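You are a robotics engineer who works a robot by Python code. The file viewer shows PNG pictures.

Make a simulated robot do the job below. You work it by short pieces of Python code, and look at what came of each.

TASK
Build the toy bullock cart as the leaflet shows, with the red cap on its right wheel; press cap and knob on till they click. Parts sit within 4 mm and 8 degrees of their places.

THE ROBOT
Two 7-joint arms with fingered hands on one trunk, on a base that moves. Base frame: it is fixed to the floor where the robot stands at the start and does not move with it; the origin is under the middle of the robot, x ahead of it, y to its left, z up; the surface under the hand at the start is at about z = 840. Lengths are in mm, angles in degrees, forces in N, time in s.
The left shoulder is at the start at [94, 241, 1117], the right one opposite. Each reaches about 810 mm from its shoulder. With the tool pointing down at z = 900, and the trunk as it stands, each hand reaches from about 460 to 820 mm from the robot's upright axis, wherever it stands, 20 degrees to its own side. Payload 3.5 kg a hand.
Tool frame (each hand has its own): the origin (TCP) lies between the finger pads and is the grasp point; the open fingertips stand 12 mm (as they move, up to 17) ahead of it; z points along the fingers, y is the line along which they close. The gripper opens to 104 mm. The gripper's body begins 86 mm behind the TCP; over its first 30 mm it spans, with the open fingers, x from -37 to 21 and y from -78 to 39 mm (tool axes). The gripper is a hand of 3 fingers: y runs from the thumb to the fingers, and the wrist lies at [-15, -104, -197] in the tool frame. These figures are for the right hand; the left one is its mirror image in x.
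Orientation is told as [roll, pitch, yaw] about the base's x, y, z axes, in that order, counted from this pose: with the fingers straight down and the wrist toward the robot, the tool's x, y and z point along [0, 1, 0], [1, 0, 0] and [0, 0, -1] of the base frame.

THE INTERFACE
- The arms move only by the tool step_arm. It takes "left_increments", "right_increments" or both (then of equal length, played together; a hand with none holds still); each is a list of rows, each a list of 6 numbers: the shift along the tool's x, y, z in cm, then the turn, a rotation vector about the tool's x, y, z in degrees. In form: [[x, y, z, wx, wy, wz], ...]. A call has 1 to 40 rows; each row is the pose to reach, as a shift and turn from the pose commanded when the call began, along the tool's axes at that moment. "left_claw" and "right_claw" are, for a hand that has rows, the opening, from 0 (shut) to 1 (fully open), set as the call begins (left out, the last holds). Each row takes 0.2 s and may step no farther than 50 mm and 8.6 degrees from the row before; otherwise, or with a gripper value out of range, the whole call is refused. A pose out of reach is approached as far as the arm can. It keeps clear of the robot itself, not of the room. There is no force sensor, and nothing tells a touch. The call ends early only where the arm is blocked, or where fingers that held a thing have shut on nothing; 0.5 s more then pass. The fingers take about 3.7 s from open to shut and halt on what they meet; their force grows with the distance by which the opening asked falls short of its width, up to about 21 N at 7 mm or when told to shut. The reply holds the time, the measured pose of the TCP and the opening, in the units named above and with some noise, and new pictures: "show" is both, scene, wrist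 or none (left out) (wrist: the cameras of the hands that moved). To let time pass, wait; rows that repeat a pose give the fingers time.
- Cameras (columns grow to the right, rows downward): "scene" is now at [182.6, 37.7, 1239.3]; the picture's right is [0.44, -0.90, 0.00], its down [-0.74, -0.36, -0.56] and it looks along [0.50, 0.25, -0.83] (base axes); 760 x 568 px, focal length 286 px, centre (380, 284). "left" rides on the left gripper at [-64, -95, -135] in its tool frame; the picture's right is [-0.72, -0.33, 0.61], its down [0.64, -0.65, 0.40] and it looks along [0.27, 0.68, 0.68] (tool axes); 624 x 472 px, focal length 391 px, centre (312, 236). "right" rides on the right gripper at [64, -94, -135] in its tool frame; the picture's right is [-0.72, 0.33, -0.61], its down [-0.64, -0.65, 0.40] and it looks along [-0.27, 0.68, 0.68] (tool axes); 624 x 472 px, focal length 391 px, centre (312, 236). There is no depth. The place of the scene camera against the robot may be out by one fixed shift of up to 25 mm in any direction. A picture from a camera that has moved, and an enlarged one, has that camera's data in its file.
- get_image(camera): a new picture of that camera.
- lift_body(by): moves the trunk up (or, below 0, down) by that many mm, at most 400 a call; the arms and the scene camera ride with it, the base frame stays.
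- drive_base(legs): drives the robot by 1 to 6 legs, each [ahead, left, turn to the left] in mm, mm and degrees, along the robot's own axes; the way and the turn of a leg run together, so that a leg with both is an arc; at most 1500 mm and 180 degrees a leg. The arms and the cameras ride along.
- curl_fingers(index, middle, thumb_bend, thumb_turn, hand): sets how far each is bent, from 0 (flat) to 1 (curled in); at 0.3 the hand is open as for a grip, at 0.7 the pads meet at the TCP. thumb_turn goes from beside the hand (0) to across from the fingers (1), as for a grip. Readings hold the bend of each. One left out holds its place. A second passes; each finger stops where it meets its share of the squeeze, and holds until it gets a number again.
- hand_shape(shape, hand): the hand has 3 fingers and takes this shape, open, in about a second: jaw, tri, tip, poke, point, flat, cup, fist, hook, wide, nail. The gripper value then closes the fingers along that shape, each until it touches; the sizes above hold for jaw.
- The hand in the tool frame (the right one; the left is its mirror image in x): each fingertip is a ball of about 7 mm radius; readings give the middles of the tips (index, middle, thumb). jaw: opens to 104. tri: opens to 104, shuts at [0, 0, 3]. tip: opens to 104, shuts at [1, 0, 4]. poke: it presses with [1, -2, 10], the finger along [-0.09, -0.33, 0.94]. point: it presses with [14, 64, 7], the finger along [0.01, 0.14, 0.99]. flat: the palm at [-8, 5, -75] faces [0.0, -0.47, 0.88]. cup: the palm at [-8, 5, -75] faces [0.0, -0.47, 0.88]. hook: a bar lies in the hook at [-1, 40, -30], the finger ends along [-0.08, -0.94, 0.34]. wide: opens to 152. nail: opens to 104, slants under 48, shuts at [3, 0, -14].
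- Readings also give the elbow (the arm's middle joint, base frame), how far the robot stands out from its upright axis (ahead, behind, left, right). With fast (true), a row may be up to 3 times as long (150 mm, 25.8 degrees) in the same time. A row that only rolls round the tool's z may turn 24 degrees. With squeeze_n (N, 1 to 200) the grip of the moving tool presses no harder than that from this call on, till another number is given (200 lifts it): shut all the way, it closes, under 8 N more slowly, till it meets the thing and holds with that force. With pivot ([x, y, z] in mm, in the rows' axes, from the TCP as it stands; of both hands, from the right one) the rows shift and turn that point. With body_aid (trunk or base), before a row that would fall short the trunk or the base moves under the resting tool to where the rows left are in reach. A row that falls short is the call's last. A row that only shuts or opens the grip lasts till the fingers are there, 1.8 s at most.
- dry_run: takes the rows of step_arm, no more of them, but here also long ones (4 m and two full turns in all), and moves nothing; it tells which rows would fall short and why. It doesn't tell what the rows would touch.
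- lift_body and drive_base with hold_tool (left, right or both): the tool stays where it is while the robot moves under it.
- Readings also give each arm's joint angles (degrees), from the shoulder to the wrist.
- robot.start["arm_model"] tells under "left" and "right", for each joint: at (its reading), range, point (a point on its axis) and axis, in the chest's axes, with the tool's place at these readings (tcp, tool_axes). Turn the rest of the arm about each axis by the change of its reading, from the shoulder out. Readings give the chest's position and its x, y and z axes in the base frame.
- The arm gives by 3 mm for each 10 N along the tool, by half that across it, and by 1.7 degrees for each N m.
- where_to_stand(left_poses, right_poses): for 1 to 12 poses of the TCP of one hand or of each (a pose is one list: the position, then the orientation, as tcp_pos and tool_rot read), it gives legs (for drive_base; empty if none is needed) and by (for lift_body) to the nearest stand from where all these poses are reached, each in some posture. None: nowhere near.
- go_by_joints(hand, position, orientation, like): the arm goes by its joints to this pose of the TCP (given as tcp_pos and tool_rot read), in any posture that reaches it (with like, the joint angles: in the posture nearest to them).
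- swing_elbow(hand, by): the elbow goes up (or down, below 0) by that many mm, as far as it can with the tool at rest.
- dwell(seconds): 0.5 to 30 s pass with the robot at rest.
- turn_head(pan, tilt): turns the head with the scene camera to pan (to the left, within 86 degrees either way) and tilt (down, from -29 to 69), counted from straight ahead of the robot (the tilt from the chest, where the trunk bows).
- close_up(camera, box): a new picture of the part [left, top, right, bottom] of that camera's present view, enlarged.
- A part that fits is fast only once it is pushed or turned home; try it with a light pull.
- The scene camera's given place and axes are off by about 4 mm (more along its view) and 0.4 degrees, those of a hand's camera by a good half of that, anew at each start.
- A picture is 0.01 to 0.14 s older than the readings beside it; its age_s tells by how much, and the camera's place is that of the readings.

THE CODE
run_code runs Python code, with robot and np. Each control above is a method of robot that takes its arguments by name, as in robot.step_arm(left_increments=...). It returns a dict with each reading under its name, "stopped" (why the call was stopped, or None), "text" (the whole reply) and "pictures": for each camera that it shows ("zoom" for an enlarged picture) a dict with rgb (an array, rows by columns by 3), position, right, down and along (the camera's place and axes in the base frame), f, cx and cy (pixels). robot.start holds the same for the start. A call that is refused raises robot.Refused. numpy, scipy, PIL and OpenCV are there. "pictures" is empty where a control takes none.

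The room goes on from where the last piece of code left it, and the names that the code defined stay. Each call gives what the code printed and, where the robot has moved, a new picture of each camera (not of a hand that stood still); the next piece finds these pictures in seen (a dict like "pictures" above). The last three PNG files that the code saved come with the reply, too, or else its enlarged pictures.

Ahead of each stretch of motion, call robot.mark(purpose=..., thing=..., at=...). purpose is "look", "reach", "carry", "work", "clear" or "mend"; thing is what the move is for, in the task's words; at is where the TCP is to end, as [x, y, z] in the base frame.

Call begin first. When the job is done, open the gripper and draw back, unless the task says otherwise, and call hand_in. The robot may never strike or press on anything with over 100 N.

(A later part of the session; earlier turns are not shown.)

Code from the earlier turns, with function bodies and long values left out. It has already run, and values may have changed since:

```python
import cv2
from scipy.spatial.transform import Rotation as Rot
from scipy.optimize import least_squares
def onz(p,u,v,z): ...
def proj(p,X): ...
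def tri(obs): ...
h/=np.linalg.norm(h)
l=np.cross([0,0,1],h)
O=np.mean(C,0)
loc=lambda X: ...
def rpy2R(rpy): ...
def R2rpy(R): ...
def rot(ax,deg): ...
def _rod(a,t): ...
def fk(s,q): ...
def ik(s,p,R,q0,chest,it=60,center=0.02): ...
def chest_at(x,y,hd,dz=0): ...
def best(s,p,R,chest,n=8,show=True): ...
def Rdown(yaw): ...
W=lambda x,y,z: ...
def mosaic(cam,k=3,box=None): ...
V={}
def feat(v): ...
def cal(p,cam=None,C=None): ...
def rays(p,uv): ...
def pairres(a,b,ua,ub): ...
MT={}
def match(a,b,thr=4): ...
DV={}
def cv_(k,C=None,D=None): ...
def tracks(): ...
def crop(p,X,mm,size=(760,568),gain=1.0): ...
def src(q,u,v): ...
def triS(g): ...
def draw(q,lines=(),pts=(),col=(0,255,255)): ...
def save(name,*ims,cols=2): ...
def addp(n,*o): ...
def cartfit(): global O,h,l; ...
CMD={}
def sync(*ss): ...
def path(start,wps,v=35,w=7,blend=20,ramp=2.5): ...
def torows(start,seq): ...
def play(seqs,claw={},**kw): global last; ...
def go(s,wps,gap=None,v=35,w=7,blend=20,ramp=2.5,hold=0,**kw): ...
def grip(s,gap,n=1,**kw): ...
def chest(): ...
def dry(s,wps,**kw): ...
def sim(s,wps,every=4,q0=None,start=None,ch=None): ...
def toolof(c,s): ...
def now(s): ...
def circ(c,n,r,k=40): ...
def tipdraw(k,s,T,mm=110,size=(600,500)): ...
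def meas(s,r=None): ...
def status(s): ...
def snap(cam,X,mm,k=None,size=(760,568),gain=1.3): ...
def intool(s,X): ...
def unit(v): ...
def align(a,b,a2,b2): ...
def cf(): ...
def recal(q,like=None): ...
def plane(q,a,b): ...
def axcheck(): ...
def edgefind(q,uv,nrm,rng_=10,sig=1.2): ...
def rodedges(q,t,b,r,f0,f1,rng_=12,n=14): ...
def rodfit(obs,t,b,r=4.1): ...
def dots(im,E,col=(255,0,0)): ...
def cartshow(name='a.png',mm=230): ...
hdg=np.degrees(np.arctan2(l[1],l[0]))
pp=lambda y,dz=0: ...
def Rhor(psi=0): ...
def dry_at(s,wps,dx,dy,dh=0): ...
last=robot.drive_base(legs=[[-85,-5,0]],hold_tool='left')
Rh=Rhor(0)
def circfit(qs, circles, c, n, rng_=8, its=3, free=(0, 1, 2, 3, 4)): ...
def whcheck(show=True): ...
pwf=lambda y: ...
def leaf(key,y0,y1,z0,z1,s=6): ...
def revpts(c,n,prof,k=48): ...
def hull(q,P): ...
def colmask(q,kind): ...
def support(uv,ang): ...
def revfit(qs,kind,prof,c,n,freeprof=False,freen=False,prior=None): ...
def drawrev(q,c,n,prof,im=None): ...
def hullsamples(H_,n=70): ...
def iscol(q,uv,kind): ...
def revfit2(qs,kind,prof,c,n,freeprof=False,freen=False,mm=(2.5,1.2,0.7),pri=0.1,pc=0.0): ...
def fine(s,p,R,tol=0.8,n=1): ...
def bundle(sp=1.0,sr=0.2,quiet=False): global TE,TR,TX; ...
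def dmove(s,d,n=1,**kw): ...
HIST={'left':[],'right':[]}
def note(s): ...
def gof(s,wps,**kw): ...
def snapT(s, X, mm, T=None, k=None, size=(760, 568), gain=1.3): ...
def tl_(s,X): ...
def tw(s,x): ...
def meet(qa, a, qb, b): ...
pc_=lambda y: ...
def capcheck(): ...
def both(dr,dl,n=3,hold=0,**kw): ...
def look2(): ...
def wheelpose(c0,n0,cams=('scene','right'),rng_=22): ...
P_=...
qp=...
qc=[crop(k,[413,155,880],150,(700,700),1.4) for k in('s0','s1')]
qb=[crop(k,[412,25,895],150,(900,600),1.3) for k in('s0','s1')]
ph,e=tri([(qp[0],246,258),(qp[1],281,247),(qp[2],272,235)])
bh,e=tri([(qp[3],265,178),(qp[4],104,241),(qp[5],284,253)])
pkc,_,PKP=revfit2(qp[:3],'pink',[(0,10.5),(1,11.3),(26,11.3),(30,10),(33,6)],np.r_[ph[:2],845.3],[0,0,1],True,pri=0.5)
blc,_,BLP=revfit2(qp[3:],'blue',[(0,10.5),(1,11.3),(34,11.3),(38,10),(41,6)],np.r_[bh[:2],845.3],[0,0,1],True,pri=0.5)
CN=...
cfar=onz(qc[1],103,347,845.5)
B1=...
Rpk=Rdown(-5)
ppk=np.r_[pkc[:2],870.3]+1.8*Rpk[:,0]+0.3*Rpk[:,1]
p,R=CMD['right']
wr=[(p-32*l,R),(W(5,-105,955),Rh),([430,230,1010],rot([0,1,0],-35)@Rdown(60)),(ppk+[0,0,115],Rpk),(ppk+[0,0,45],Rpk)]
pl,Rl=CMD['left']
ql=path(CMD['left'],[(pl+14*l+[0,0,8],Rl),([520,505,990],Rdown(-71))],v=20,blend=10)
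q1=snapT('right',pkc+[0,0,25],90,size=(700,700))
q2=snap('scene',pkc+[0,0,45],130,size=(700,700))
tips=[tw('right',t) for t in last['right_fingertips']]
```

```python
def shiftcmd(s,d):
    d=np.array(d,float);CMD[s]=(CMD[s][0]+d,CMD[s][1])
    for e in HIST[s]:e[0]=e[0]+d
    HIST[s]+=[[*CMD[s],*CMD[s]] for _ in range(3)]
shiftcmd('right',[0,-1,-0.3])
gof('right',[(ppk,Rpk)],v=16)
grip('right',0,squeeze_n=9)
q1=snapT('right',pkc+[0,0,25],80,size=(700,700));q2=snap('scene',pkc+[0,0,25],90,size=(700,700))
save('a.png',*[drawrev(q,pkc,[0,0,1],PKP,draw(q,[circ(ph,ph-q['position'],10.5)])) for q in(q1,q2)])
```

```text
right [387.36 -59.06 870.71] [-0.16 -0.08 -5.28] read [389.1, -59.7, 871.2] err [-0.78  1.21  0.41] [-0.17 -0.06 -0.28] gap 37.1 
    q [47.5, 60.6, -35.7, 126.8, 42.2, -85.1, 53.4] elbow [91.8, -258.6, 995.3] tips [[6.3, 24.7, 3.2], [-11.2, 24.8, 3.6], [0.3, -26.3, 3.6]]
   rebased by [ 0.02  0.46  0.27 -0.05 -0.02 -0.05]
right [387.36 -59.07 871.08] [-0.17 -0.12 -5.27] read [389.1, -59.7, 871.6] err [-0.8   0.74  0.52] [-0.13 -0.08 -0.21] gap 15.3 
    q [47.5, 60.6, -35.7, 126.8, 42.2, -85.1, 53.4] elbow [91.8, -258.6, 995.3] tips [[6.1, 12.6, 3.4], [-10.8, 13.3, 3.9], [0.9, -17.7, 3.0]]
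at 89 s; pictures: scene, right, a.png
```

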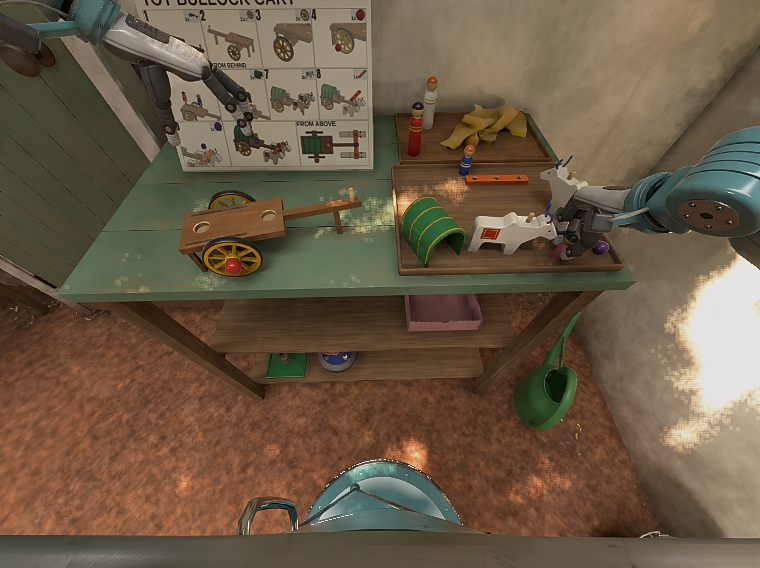

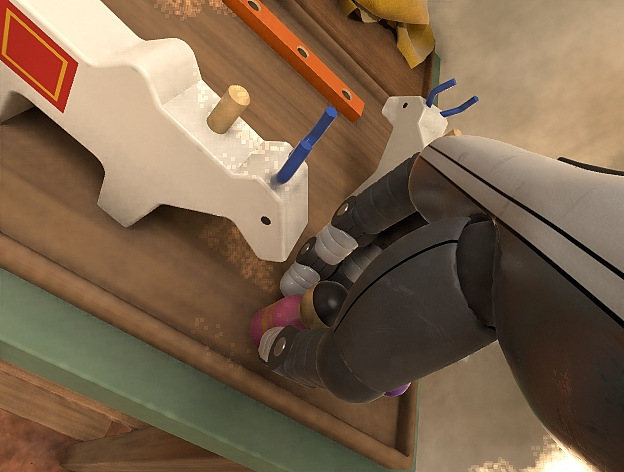

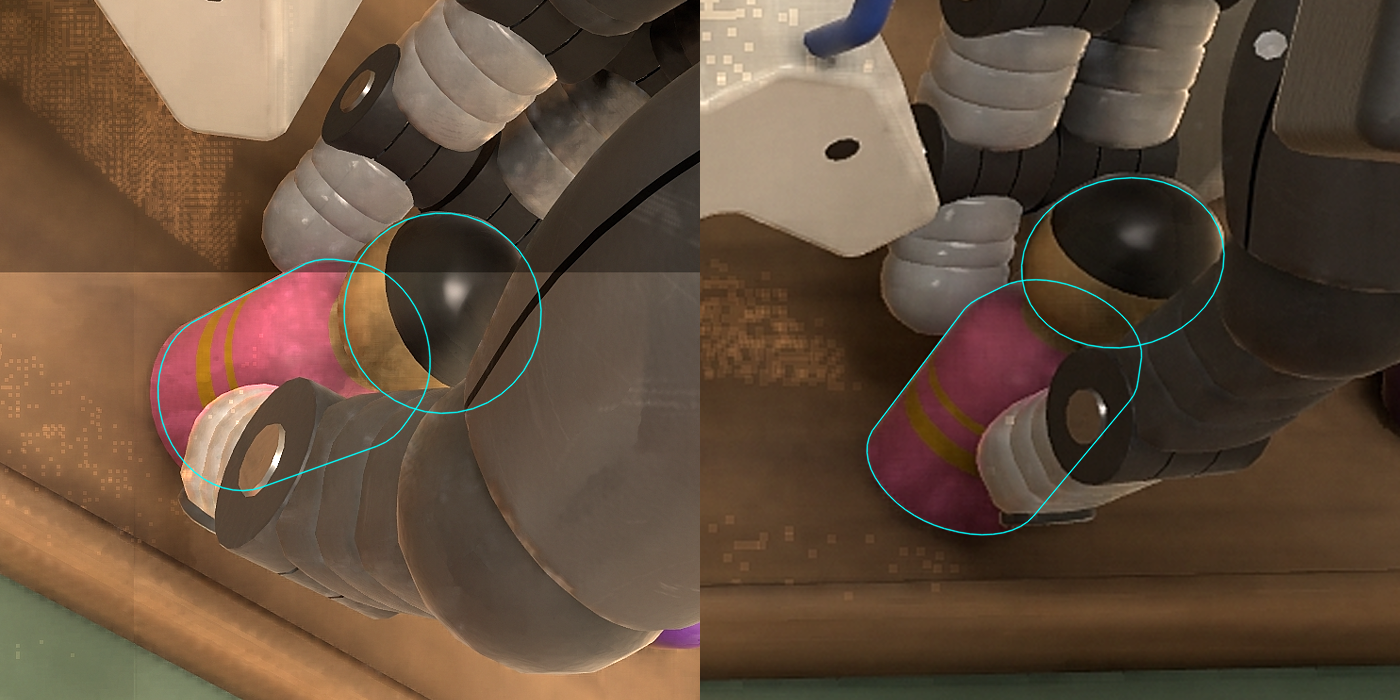

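```python
pk_t=tl_('right',pkc+[0,0.6,0.3]);print(pk_t)
robot.mark(purpose='carry',thing='pink doll',at=[396,520,924])
p,R=CMD['right']
gof('right',[(p+[0,0,125],R),([420,120,1005],Rdown(14))],blend=25)
cb=(now('left'),now('right'),robot.get_image(camera='scene')['pictures']['scene'])
last=robot.drive_base(legs=[[25,25,7]]);print(last['stopped'],last['robot x, y, heading'])
ca=last['pictures']['scene'];Aa,Ab=[np.array([c['right'],c['down'],c['along']]).T for c in(ca,cb[2])]
G=Rot.from_matrix(Aa@Ab.T);print(G.as_rotvec(degrees=True));G=rot([0,0,1],G.as_rotvec(degrees=True)[2]);tG=ca['position']-G@cb[2]['position'];tG[2]=0
for s_ in CMD:
    CMD[s_]=(G@CMD[s_][0]+tG,G@CMD[s_][1]);HIST[s_]=[[G@a+tG,G@Ra,G@b+tG,G@Rb] for a,Ra,b,Rb in HIST[s_]];status(s_);note(s_)
```

```text
[-1.64 -0.35 24.93]
right [ 418.89  117.99 1007.12] [-0.18 -0.13 14.09] read [420.6, 119.0, 1006.5] err [-1.11 -2.01  2.12] [-0.15 -0.17  0.09] gap 15.3 
    q [84.5, 31.4, -50.9, 114.3, 54.4, -101.9, 49.5] elbow [242.4, -145.3, 1052.8] tips [[6.1, 12.6, 3.4], [-10.5, 11.9, 3.5], [0.9, -17.7, 3.0]]
   rebased by [-0.14 -0.43  0.49  0.02 -0.02  0.03]
None [-87.5, 263.3, 7.2]
[ 0.02 -0.01  7.09]
left [504.37 607.77 990.6 ] [  0.    -0.4  -63.95] read [503.6, 607.4, 991.5] err [ 0.31  0.53 -0.03] [-0.08  0.05  0.03] gap 93.9 
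    q [103.8, 40.5, -77.2, 55.8, 113.9, -80.9, -55.5] elbow [196.8, 717.9, 1129.8] tips [[-6.0, 53.3, 3.7], [11.0, 53.6, 4.4], [0.0, -54.4, 2.9]]
   rebased by [-0.06  0.18  0.17 -0.01  0.01  0.  ]
right [ 453.01  212.86 1006.45] [-0.24 -0.17 21.22] read [453.9, 212.7, 1006.3] err [-0.03  0.14  0.96] [-0.18 -0.23  0.11] gap 11.8 
    q [84.4, 31.5, -50.8, 114.4, 54.4, -101.8, 49.5] elbow [309.3, -70.9, 1052.6] tips [[6.1, 12.6, 3.4], [-10.5, 11.9, 3.5], [0.8, -16.9, 4.4]]
   rebased by [ 0.06  0.06  0.31 -0.02 -0.02  0.02]
at 93 s; pictures: scene, right, left
```

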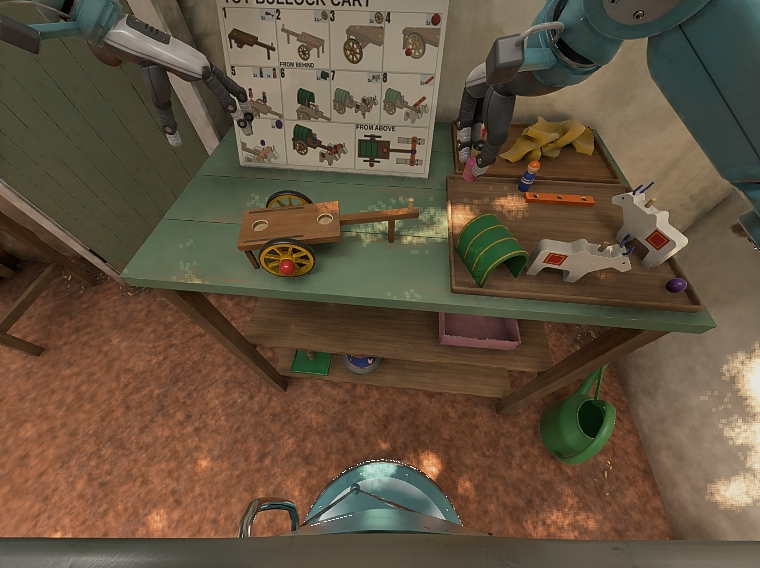

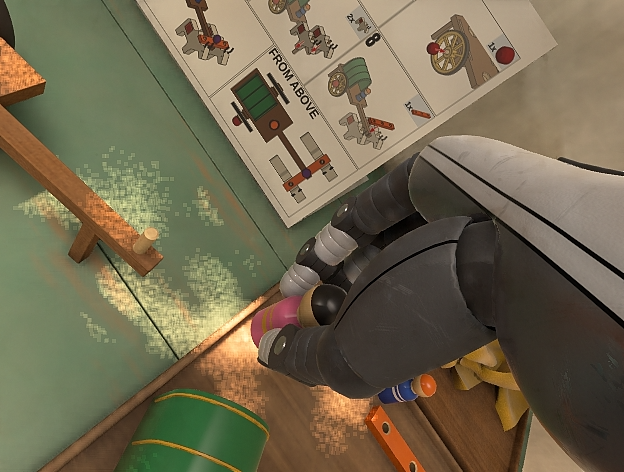

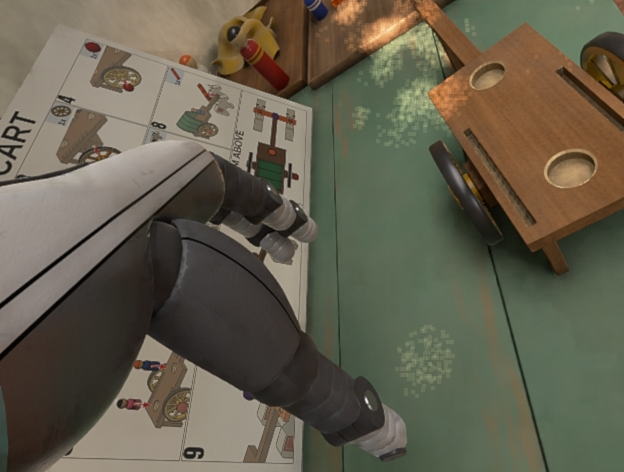

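```python
V['s5']=mosaic('scene',4,[190,0,720,335]);V['s5']['hd']=7.1;V['l6']=mosaic('left',3,[0,0,624,472]);V['r5']=mosaic('right',3,[0,0,600,472])
for b in('s5','l6','r5'):
    for a in ['s1','s4','l0','l1','r1','r2','l5']:
        n=match(a,b);print(a,b,n,end=';')
        if (a,b) in MT:
            ua,ub=MT[a,b];_,P=pairres(cal(V[a]),cal(V[b]),ua,ub);ok=~((P[:,1]>260)&(P[:,0]<600)&(P[:,2]>846));MT[a,b]=(ua[ok],ub[ok])
for a,b in[('s5','l6'),('s5','r5'),('l6','r5')]:print(match(a,b))
X=bundle()
save('a.png',crop('s5',W(60,0,900),330,(1200,700),1.4))
```

```text
s1 s5 1025;s4 s5 1110;l0 s5 237;l1 s5 388;r1 s5 106;r2 s5 59;l5 s5 12;s1 l6 284;s4 l6 217;l0 l6 115;l1 l6 140;r1 l6 26;r2 l6 40;l5 l6 159;s1 r5 375;s4 r5 308;l0 r5 236;l1 r5 218;r1 r5 262;r2 r5 65;l5 r5 6;246
317
92
tracks 2954 median 0.2524113773037724
scene [ -4.81   4.57 -12.38   1.78  -0.58   1.57   0.08  -0.3    0.03] +- [0.98 1.01 2.01 0.99 1.01 1.7  0.07 0.06 0.07]
left [ 0.    0.    0.   -0.8   0.69 -2.15  0.02  0.02 -0.2 ] +- [0.   0.   0.   0.62 0.65 0.88 0.09 0.09 0.09]
right [ 0.    0.    0.    0.38  1.68  5.55  0.13 -0.12 -0.03] +- [0.   0.   0.   0.79 0.8  0.88 0.11 0.11 0.1 ]
  l0 [-0.99 -0.3   0.08 -0.05 -0.06 -0.01] 554 0.32 [0.58 0.66 0.57]
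  l1 [-0.24  0.91 -0.04 -0.05  0.01 -0.07] 799 0.35 [0.61 0.68 0.57]
  l2 [ 0.42 -0.55 -0.02  0.07  0.04 -0.06] 113 0.43 [0.6  0.63 0.63]
  l3 [0.3  0.47 0.29 0.08 0.16 0.01] 81 0.46 [0.56 0.63 0.63]
  l4 [ 0.71 -0.08 -0.18 -0.01  0.1   0.01] 79 0.41 [0.65 0.6  0.62]
  l5 [-0.17 -0.29  0.1  -0.08 -0.1  -0.01] 160 0.47 [0.65 0.57 0.52]
  l6 [-0.5  -0.09  0.34 -0.06  0.02 -0.04] 443 0.29 [0.57 0.57 0.52]
  r0 [ 0.82  0.54 -0.44  0.08  0.01 -0.01] 90 0.23 [0.71 0.79 0.74]
  r1 [-0.38  0.85 -0.26  0.02  0.04 -0.  ] 398 0.46 [0.62 0.59 0.55]
  r2 [-0.23 -1.24  0.13  0.04 -0.14 -0.12] 113 0.57 [0.53 0.58 0.53]
  r3 [ 0.16  0.86  0.07  0.01 -0.08  0.15] 162 0.36 [0.55 0.56 0.59]
  r4 [ 0.33 -0.51  0.02 -0.1   0.13  0.03] 137 0.37 [0.55 0.54 0.6 ]
  r5 [ 0.53 -1.05 -0.04  0.08  0.02  0.05] 484 0.38 [0.53 0.54 0.53]
  s0 [ 0.03  0.09 -0.04  0.01 -0.   -0.01] 561 0.32 [0.33 0.3  0.26]
  s1 [-0.15 -0.07  0.08 -0.    0.01 -0.01] 1716 0.2 [0.17 0.17 0.17]
  s2 [-0.17 -0.37 -0.09  0.01 -0.    0.02] 384 0.15 [0.18 0.19 0.2 ]
  s3 [-0.19 -0.11 -0.08 -0.01 -0.01  0.01] 58 0.19 [0.24 0.21 0.23]
  s4 [-0.04 -0.21  0.09  0.01  0.   -0.01] 1172 0.17 [0.2  0.22 0.23]
  s5 [ 0.42  0.73  0.05 -0.01 -0.    0.01] 1208 0.2 [0.21 0.24 0.22]
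at 93 s; pictures: a.png
```

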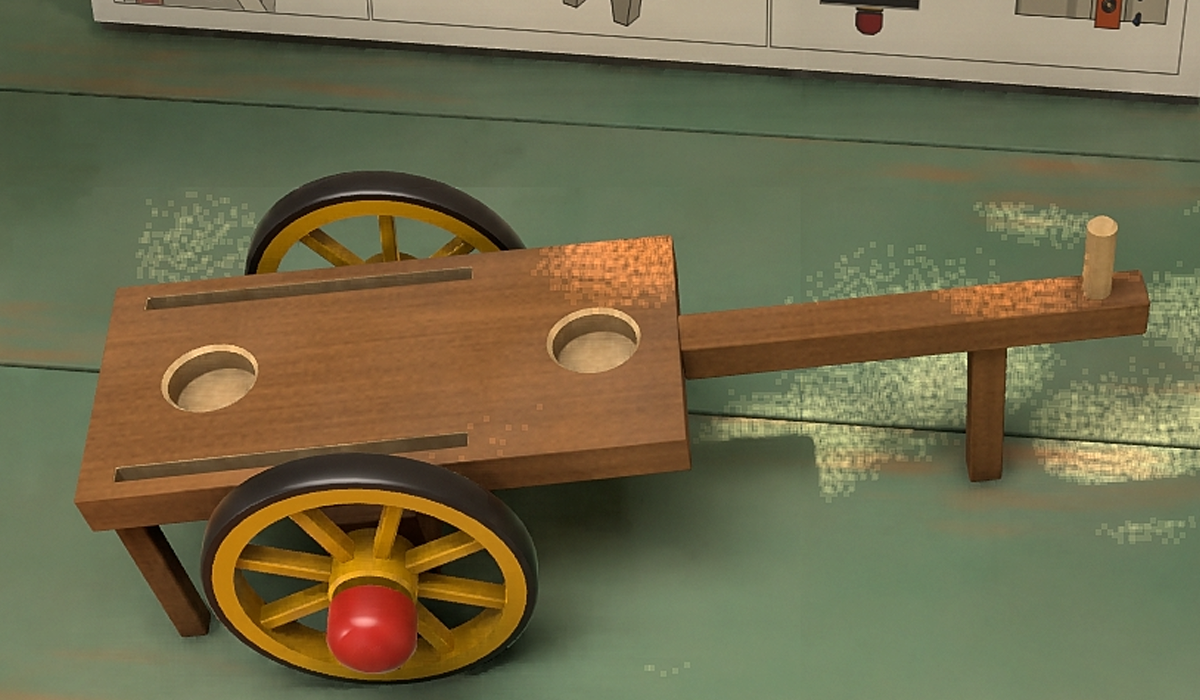

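```python
def seg(a,b,step=4,m=1.5):
    a=np.array(a,float);b=np.array(b,float);L_=np.linalg.norm(b-a);d=(b-a)/L_;t=np.linspace(m,L_-m,max(2,int(L_/step)));return np.c_[a+np.outer(t,d),np.tile(d,(len(t),1))]
def poly(P,close=True,**kw): return np.vstack([seg(P[i],P[(i+1)%len(P)],**kw) for i in range(len(P)-(not close))])
def ring(c,r,n=24):
    t=np.linspace(0,2*np.pi,n,endpoint=False);return np.c_[c[0]+r*np.cos(t),c[1]+r*np.sin(t),np.full(n,c[2]),-np.sin(t),np.cos(t),0*t]
def rect(x0,x1,y0,y1,z=0): return [(x0,y0,z),(x1,y0,z),(x1,y1,z),(x0,y1,z)]
CART=np.vstack([poly([(-77.2,-39.7,0),(77.2,-39.7,0),(77.2,-6.8,0),(204.6,-6.8,0),(204.6,6.8,0),(77.2,6.8,0),(77.2,39.7,0),(-77.2,39.7,0)]),poly(rect(-68,21.3,29.4,34.4)),poly(rect(-68,21.3,-34.4,-29.4)),ring((-47.3,0,0),13.2),ring((54.6,0,0),13.2)])
def linefit(qs,M,p,R,dof=(0,1,2,3,4,5),mm=(2,1,0.7),pri=(0.02,0.02)):
    p=np.array(p,float);Ms=M if isinstance(M,list) else [M]*len(qs)
    def un(y):
        x=np.zeros(6);x[list(dof)]=y;return p+x[:3],Rot.from_rotvec(np.radians(x[3:])).as_matrix()@R
    y=np.zeros(len(dof));pw_=np.array([pri[0]]*3+[pri[1]]*3)[list(dof)]
    for m_ in mm:
        P,Rr=un(y);E=[]
        for q,M_ in zip(qs,Ms):
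            Xw=P+M_[:,:3]@Rr.T;uv=proj(q,Xw);tg=proj(q,Xw+0.5*M_[:,3:]@Rr.T)-uv;tg/=np.linalg.norm(tg,axis=1,keepdims=True);N=tg[:,::-1]*[1,-1];k=q['f']/((Xw.mean(0)-q['position'])@q['along'])
            H_,W_=q['rgb'].shape[:2];e,g=edgefind(q,uv,N,m_*k);ins=(uv[:,0]>8)&(uv[:,0]<W_-8)&(uv[:,1]>8)&(uv[:,1]<H_-8)
            ok=ins&(g>0.02)&(np.linalg.norm(e-uv,axis=1)<m_*k*0.95);E.append((q,k,M_[ok],e[ok],N[ok]));q['E']=e[ok]
        def f(y):
            P,Rr=un(y);return np.r_[np.concatenate([((proj(q,P+M_[:,:3]@Rr.T)-e)*N).sum(1)/k for q,k,M_,e,N in E if len(e)>1]),y*pw_]
        s=least_squares(f,y,loss='cauchy',f_scale=m_/5);y=s.x
    print('line res',np.median(abs(s.fun)).round(3),[len(e[3]) for e in E],y);return un(y)
def drawM(q,M,p,R,im=None,col=(0,255,255)):
    im=(q['rgb'] if im is None else im).copy();A_=proj(q,p+(M[:,:3]-M[:,3:]*0.8)@R.T)-.5;B_=proj(q,p+(M[:,:3]+M[:,3:]*0.8)@R.T)-.5
    for a,b in zip(A_,B_):
        if abs(a).max()<5000 and abs(b).max()<5000: cv2.line(im,tuple(int(x) for x in a*16),tuple(int(x) for x in b*16),col,1,cv2.LINE_AA,4)
    return im
qa=crop('s5',W(60,0,900),330,(1500,900),1.4);qb_=crop('l6',W(20,0,900),230,(1100,1000),1.3);qc_=crop('r5',W(140,0,900),200,(900,900),1.3)
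a=onz(qa,210*1.25,378*1.25+12.5,906.4);b=onz(qa,1097*1.25,288*1.25+12.5,907.8);yw=np.degrees(np.arctan2(*(b-a)[1::-1]));Rk=rot([0,0,1],yw)@rot([0,1,0],-0.35);Ok=a+Rk@[47.3,0,0];print(Ok,yw)
Ok,Rk=linefit([qa,qb_,qc_],CART,Ok,Rk)
def setcart(Ok_,Rk_):
    global O,h,l,hdg,Ok,Rk
    Ok,Rk=Ok_,Rk_;O=Ok.copy();h=unit(Rk[:,0]*[1,1,0]);l=np.cross([0,0,1],h);hdg=np.degrees(np.arctan2(l[1],l[0]));print('cart',O,hdg,'pitch/roll',np.degrees(Rk[2,:2]))
setcart(Ok,Rk);K=lambda x,y,z=0: Ok+Rk@np.array([x,y,z],float)
save('a.png',drawM(qa,CART,Ok,Rk));save('b.png',drawM(qb_,CART,Ok,Rk));save('c.png',drawM(qc_,CART,Ok,Rk))
```

```text
[410.48 474.33 906.69] -74.95761495695372
line res 0.157 [320, 280, 75] [-0.13 -0.19 -0.32  0.03 -0.28 -0.31]
cart [410.36 474.14 906.37] 14.73008065061247 pitch/roll [0.39 0.27]
at 93 s; pictures: a.png, b.png, c.png
```

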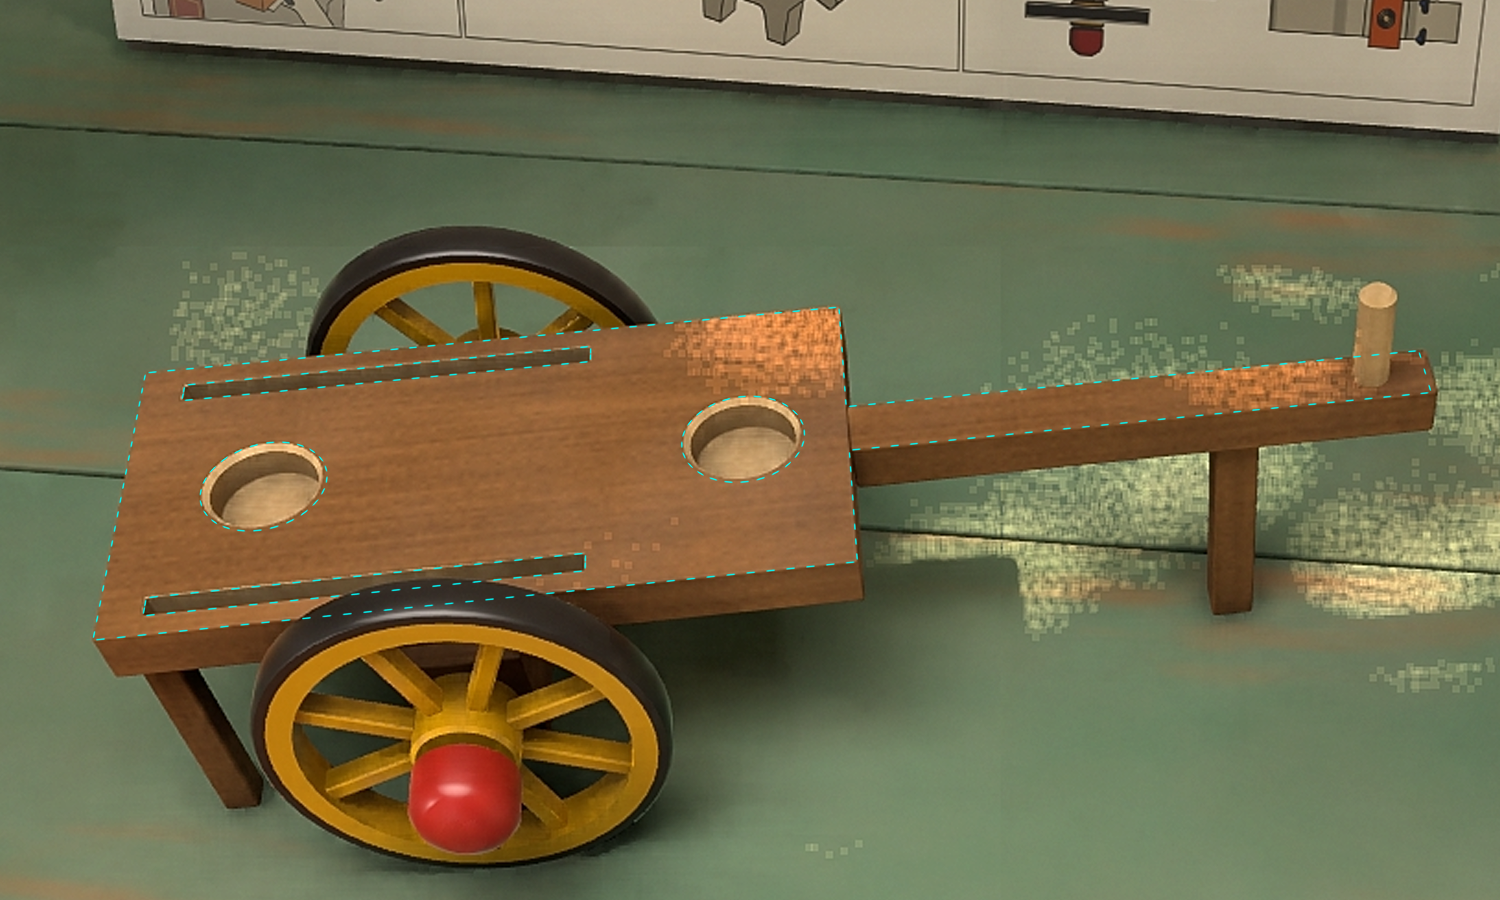

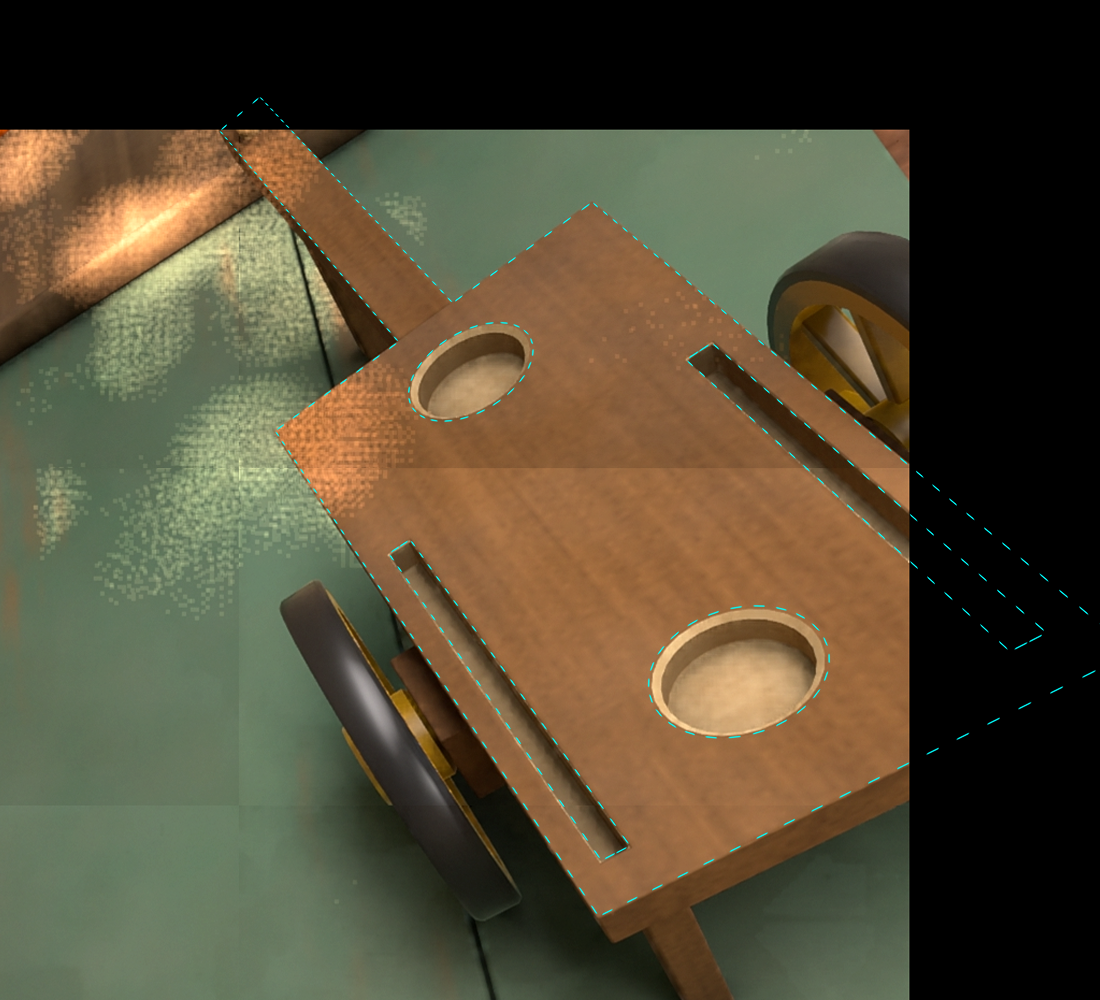

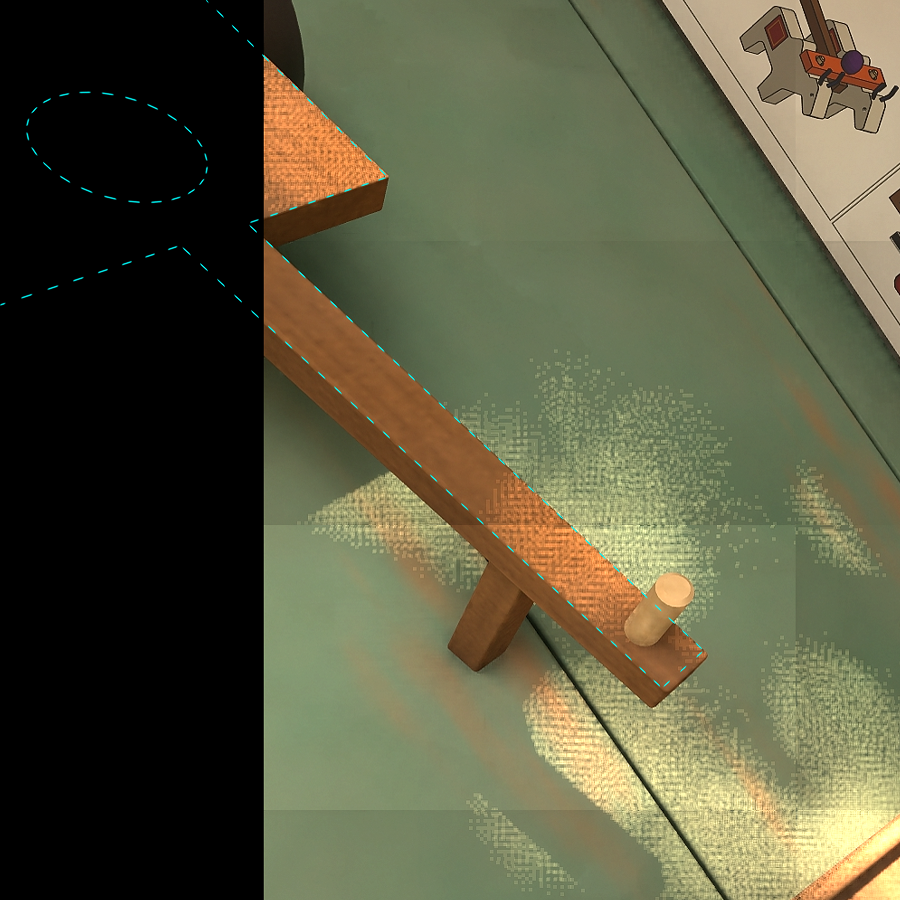

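```python
CART=np.vstack([poly([(-77.2,-39.7,0),(77.2,-39.7,0),(77.2,-6.8,0),(206,-6.8,0),(206,6.8,0),(77.2,6.8,0),(77.2,39.7,0),(-77.2,39.7,0)]),poly(rect(-68,21.3,29.4,34.4)),poly(rect(-68,21.3,-34.4,-29.4)),ring((-47.3,0,0),12.9),ring((54.6,0,0),12.9)])
pg,e=tri([(qa,1378,296),(qc_,674,591)]);print('peg top',Rk.T@(pg-Ok),e);PEG=Rk.T@(pg-Ok)
def truth(key,s):
    v=dict(V[key]);d=DV[key];Rr=Rot.from_rotvec(np.radians(d[3:])).as_matrix();v['position']=v['position']+d[:3]
    for a in('right','down','along'):v[a]=Rr@v[a]
    return toolof(v,s)
def anchor(s,T,n=6):
    print('anchor diff',T[0]-CMD[s][0],Rot.from_matrix(T[1]@CMD[s][1].T).as_rotvec(degrees=True));HIST[s]+=[[*CMD[s],*T] for _ in range(n)];note(s)
anchor('right',truth('r5','right'));anchor('left',truth('l6','left'))
def snapF(like,X,mm,k=None,size=(700,700),gain=1.3):
    q=snap(V[like]['cam'],X,mm*1.04,k,size,gain);v=V[q['key']];d=np.linalg.norm(v['position']-V[like]['position'])
    if d>2.5:print('camera moved?',like,v['position']-V[like]['position'])
    for a in('position','right','down','along'):v[a]=V[like][a]
    v['hd']=V[like].get('hd',0);DV[q['key']]=DV[like];return crop(q['key'],X,mm,size,gain)
Rp=Rdown(58);hR=K(-47.3,0)
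gof('right',[(hR+[5,-30,55]-Rp@pk_t,Rp),(hR+[0,0,7]-Rp@pk_t,Rp)],blend=25)
def dollcheck(kind,prof,t,hole):
    c0=tw('right',t);qq=[snapF('s5',c0+[0,0,10],75,size=(600,600)),snapF('l6',c0+[0,0,10],75,size=(600,600)),snapT('right',c0+[0,0,10],75,size=(600,600))]
    c,n,_=revfit2(qq[:2],kind,prof,c0,[0,0,1],freen=True);print('base-hole',c-hole,'tilt',np.degrees(n[:2]),'tool',tl_('right',c))
    save('a.png',*[dots(drawrev(q,c,n,prof,drawM(q,CART,Ok,Rk)),[q.get('E',np.zeros((1,2)))],(0,255,0)) for q in qq],cols=3);return c,n
c,n=dollcheck('pink',PKP,pk_t,hR)
```

```text
peg top [192.31  -0.26  22.37] [0.1, 0.1]
anchor diff [ 0.43 -0.68  0.54] [-0.08 -0.19  0.13]
   rebased by [ 0.2  -0.28  0.37 -0.04 -0.07  0.05]
anchor diff [-0.21  0.06  0.17] [-0.13  0.05 -0.02]
   rebased by [-0.14  0.06  0.13 -0.07  0.03 -0.01]
right [397.86 520.63 936.92] [-0.11 -0.12 58.  ] read [397.1, 521.2, 936.2] err [ 0.74 -0.42 -1.06] [ 0.04 -0.16  0.  ] gap 13.6 
    q [97.3, -9.7, -80.5, 71.3, 63.6, -66.0, 31.9] elbow [311.1, 147.4, 1100.4] tips [[6.3, 12.5, 3.1], [-10.5, 11.9, 3.5], [0.1, -16.8, 3.1]]
   rebased by [ 0.04 -0.02 -0.59 -0.04 -0.02 -0.  ]
rev res 0.023 [35, 20]
base-hole [ 0.29 -0.78  5.09] tilt [ 1.18 -1.28] tool [-2.23 -0.85 26.25]
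at 96 s; pictures: scene, right, a.png
```

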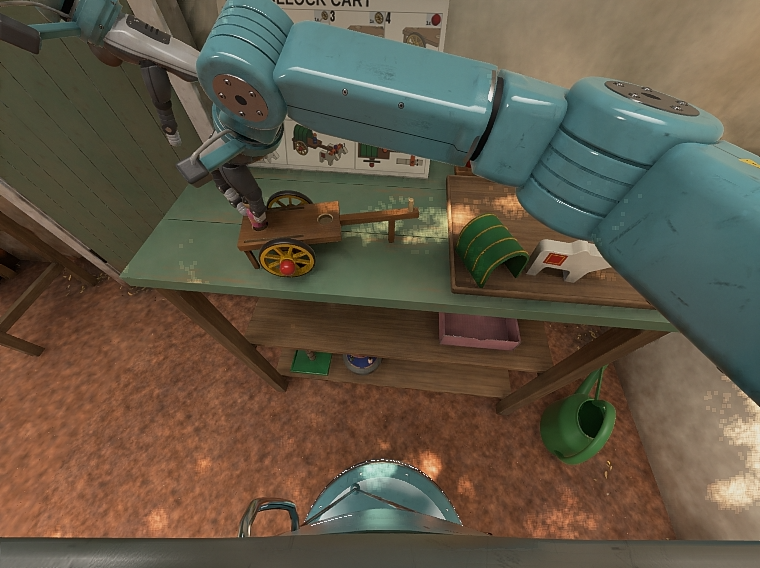

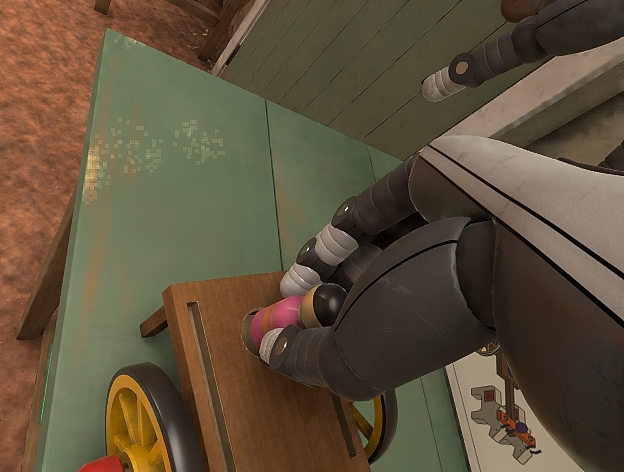

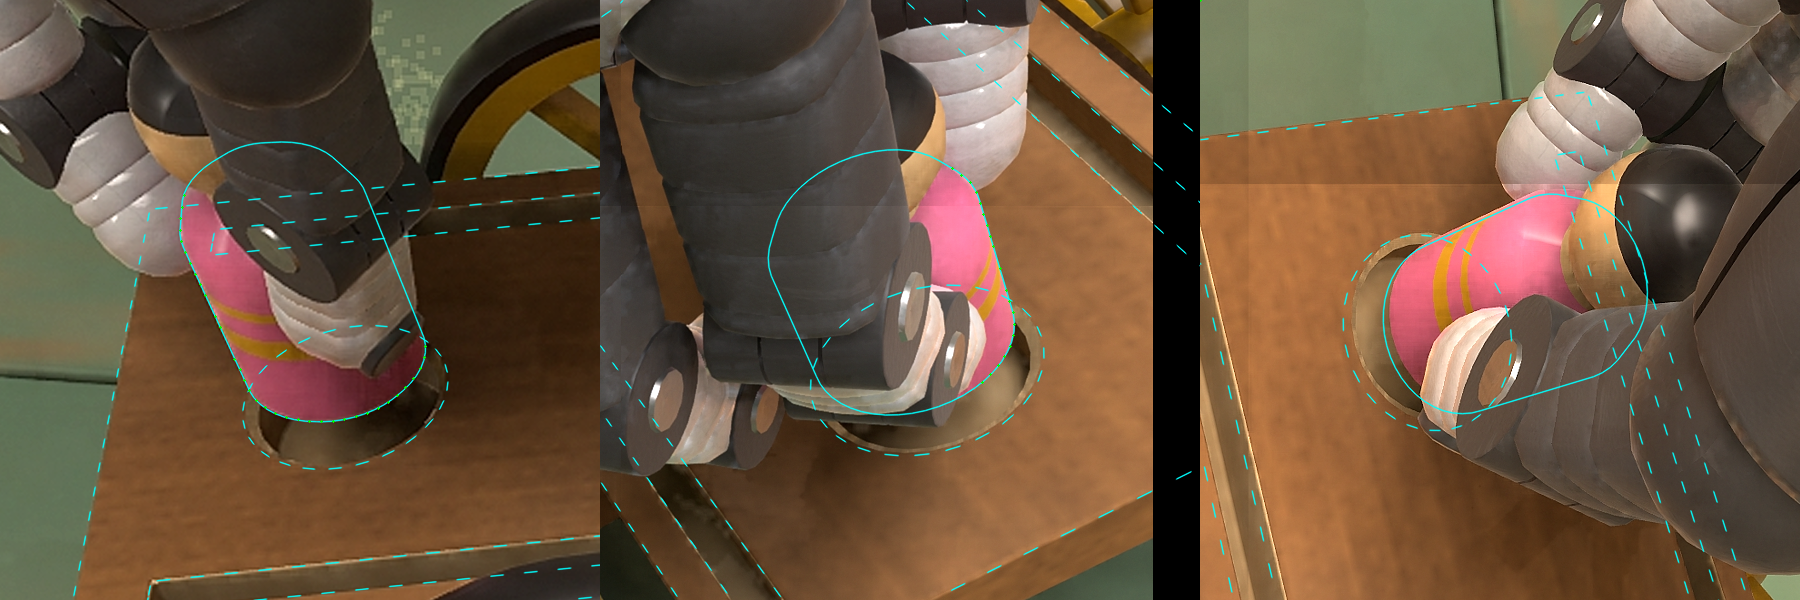

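```python
p,R=CMD['right'];d=hR-c
go('right',[(p+d+[0,0,1],R),(p+d-[0,0,7.8],R)],v=4,blend=1)
pk_t=R.T@(c-p)
c,n=dollcheck('pink',PKP,pk_t,hR)
```

```text
right [396.21 520.15 923.89] [ 0.1  -0.13 57.92] read [397.1, 520.9, 924.4] err [-0.66 -1.65 -0.6 ] [ 0.2   0.04 -0.08] gap 13.8 
    q [101.2, -9.0, -88.0, 71.6, 68.5, -60.1, 34.9] elbow [315.6, 148.2, 1112.4] tips [[5.4, 12.9, 3.2], [-10.5, 11.9, 3.5], [0.1, -16.8, 3.1]]
rev res 0.025 [15, 13]
base-hole [ 0.51 -0.82 -7.22] tilt [ 0.99 -1.  ] tool [-3.1  -1.27 25.68]
at 97 s; pictures: scene, right, a.png
```

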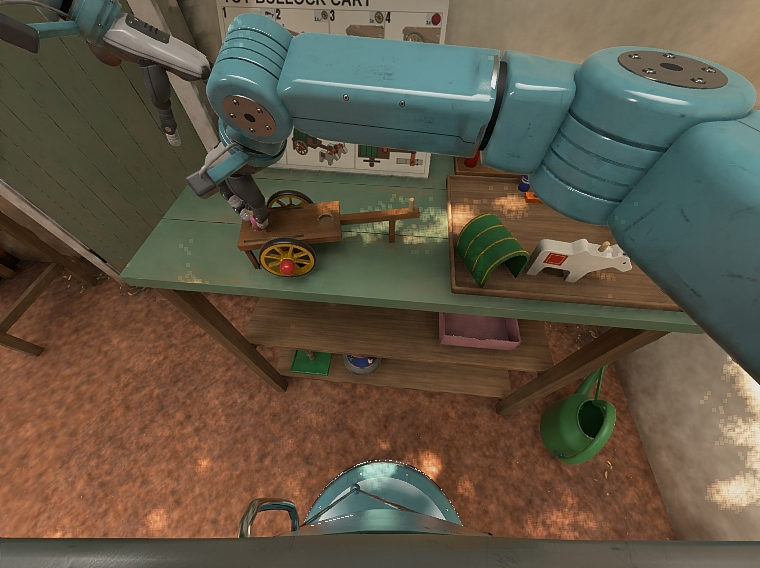

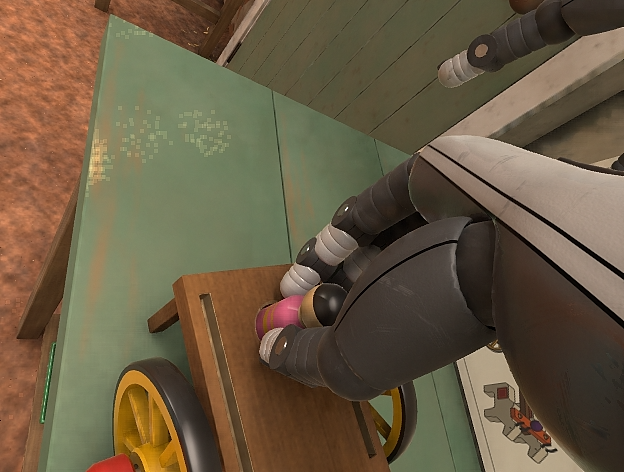

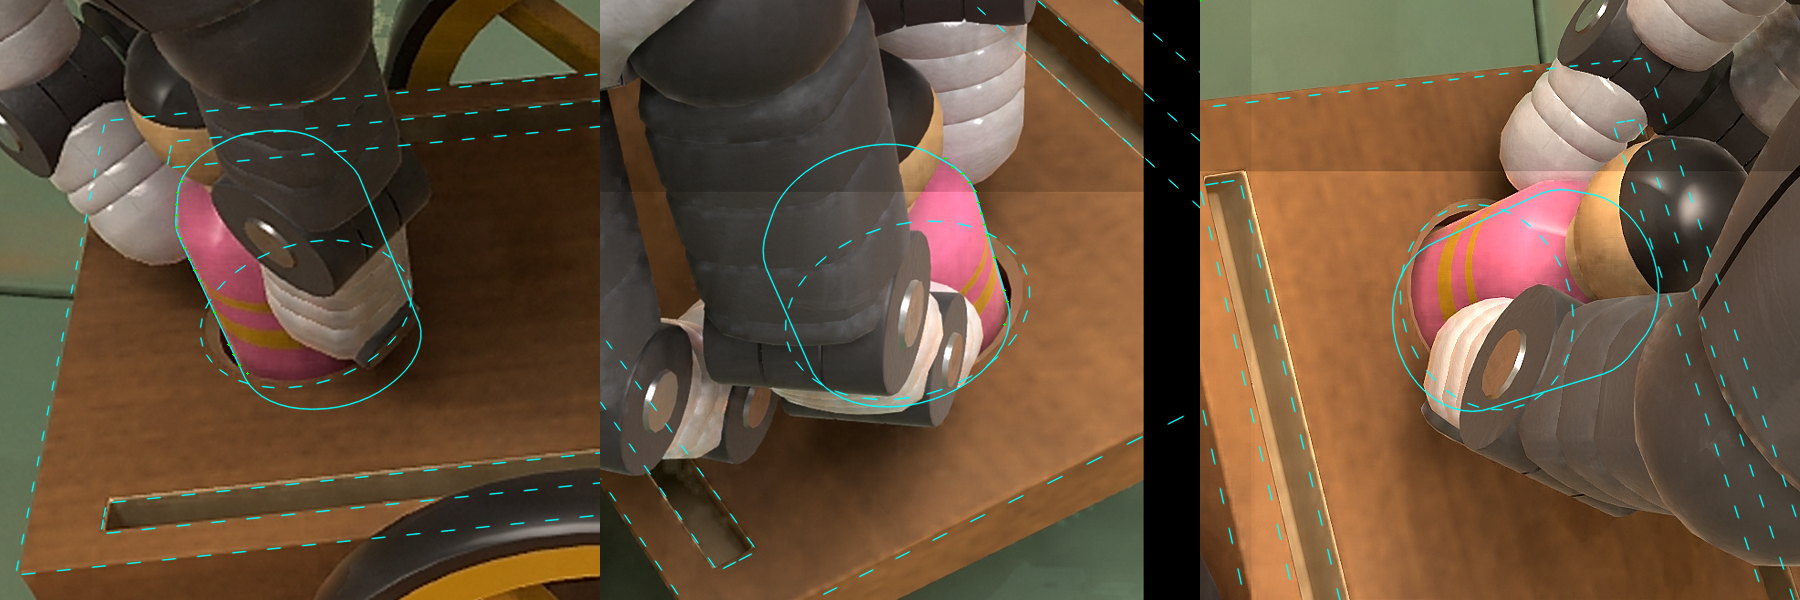

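```python
p,R=CMD['right']
robot.mark(purpose='clear',thing='pink doll',at=[float(a) for a in p+[0,0,65]])
grip('right',37)
qq=[crop(k,[623,62,872],75,(450,550),1.4) for k in('s5','r5','l4','r1')]
blc,_,_=revfit2(qq,'blue',BLP,blc,[0,0,1]);print(blc)
Rb=Rdown(25);pbl=np.r_[blc[:2],877.5]+1.8*Rb[:,0]+0.3*Rb[:,1]
robot.mark(purpose='reach',thing='blue doll',at=[float(a) for a in pbl])
gof('right',[(p+[0,0,68],R),(pbl+[-20,25,100],Rb),(pbl+[0,0,48],Rb)],blend=22)
q1=snapT('right',blc+[0,0,25],90,size=(700,700));q2=snapF('s5',blc+[0,0,45],130);q3=snapF('s5',K(-20,0,10),160)
tips=[tw('right',t) for t in last['right_fingertips']]
save('a.png',drawrev(q1,blc,[0,0,1],BLP),draw(q2,[circ(t,t-q2['position'],6.7) for t in tips]));save('b.png',drawM(q3,CART,Ok,Rk))
```

```text
right [396.42 520.   923.78] [ 0.1  -0.12 57.9 ] read [397.3, 520.7, 924.3] err [-0.46 -1.81 -0.72] [ 0.19  0.04 -0.09] gap 35.1 
    q [101.2, -9.0, -88.0, 71.6, 68.5, -60.1, 34.8] elbow [315.6, 148.2, 1112.4] tips [[5.6, 24.8, 3.8], [-11.2, 25.0, 3.8], [0.4, -27.6, 3.6]]
rev res 0.145 [43, 21, 46, 26]
[623.45  61.58 845.3 ]
right [624.08  64.33 926.16] [ 0.2  -0.05 25.45] read [624.3, 63.9, 925.5] err [1.13 1.   0.66] [0.21 0.04 0.45] gap 35.2 
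    q [99.1, 44.5, -83.6, 71.1, 81.1, -57.1, 9.5] elbow [290.8, -122.3, 1110.2] tips [[5.6, 24.8, 3.8], [-11.2, 25.0, 3.8], [0.4, -27.6, 3.6]]
   rebased by [0.11 0.34 0.   0.04 0.   0.03]
at 103 s; pictures: scene, right, a.png, b.png
```

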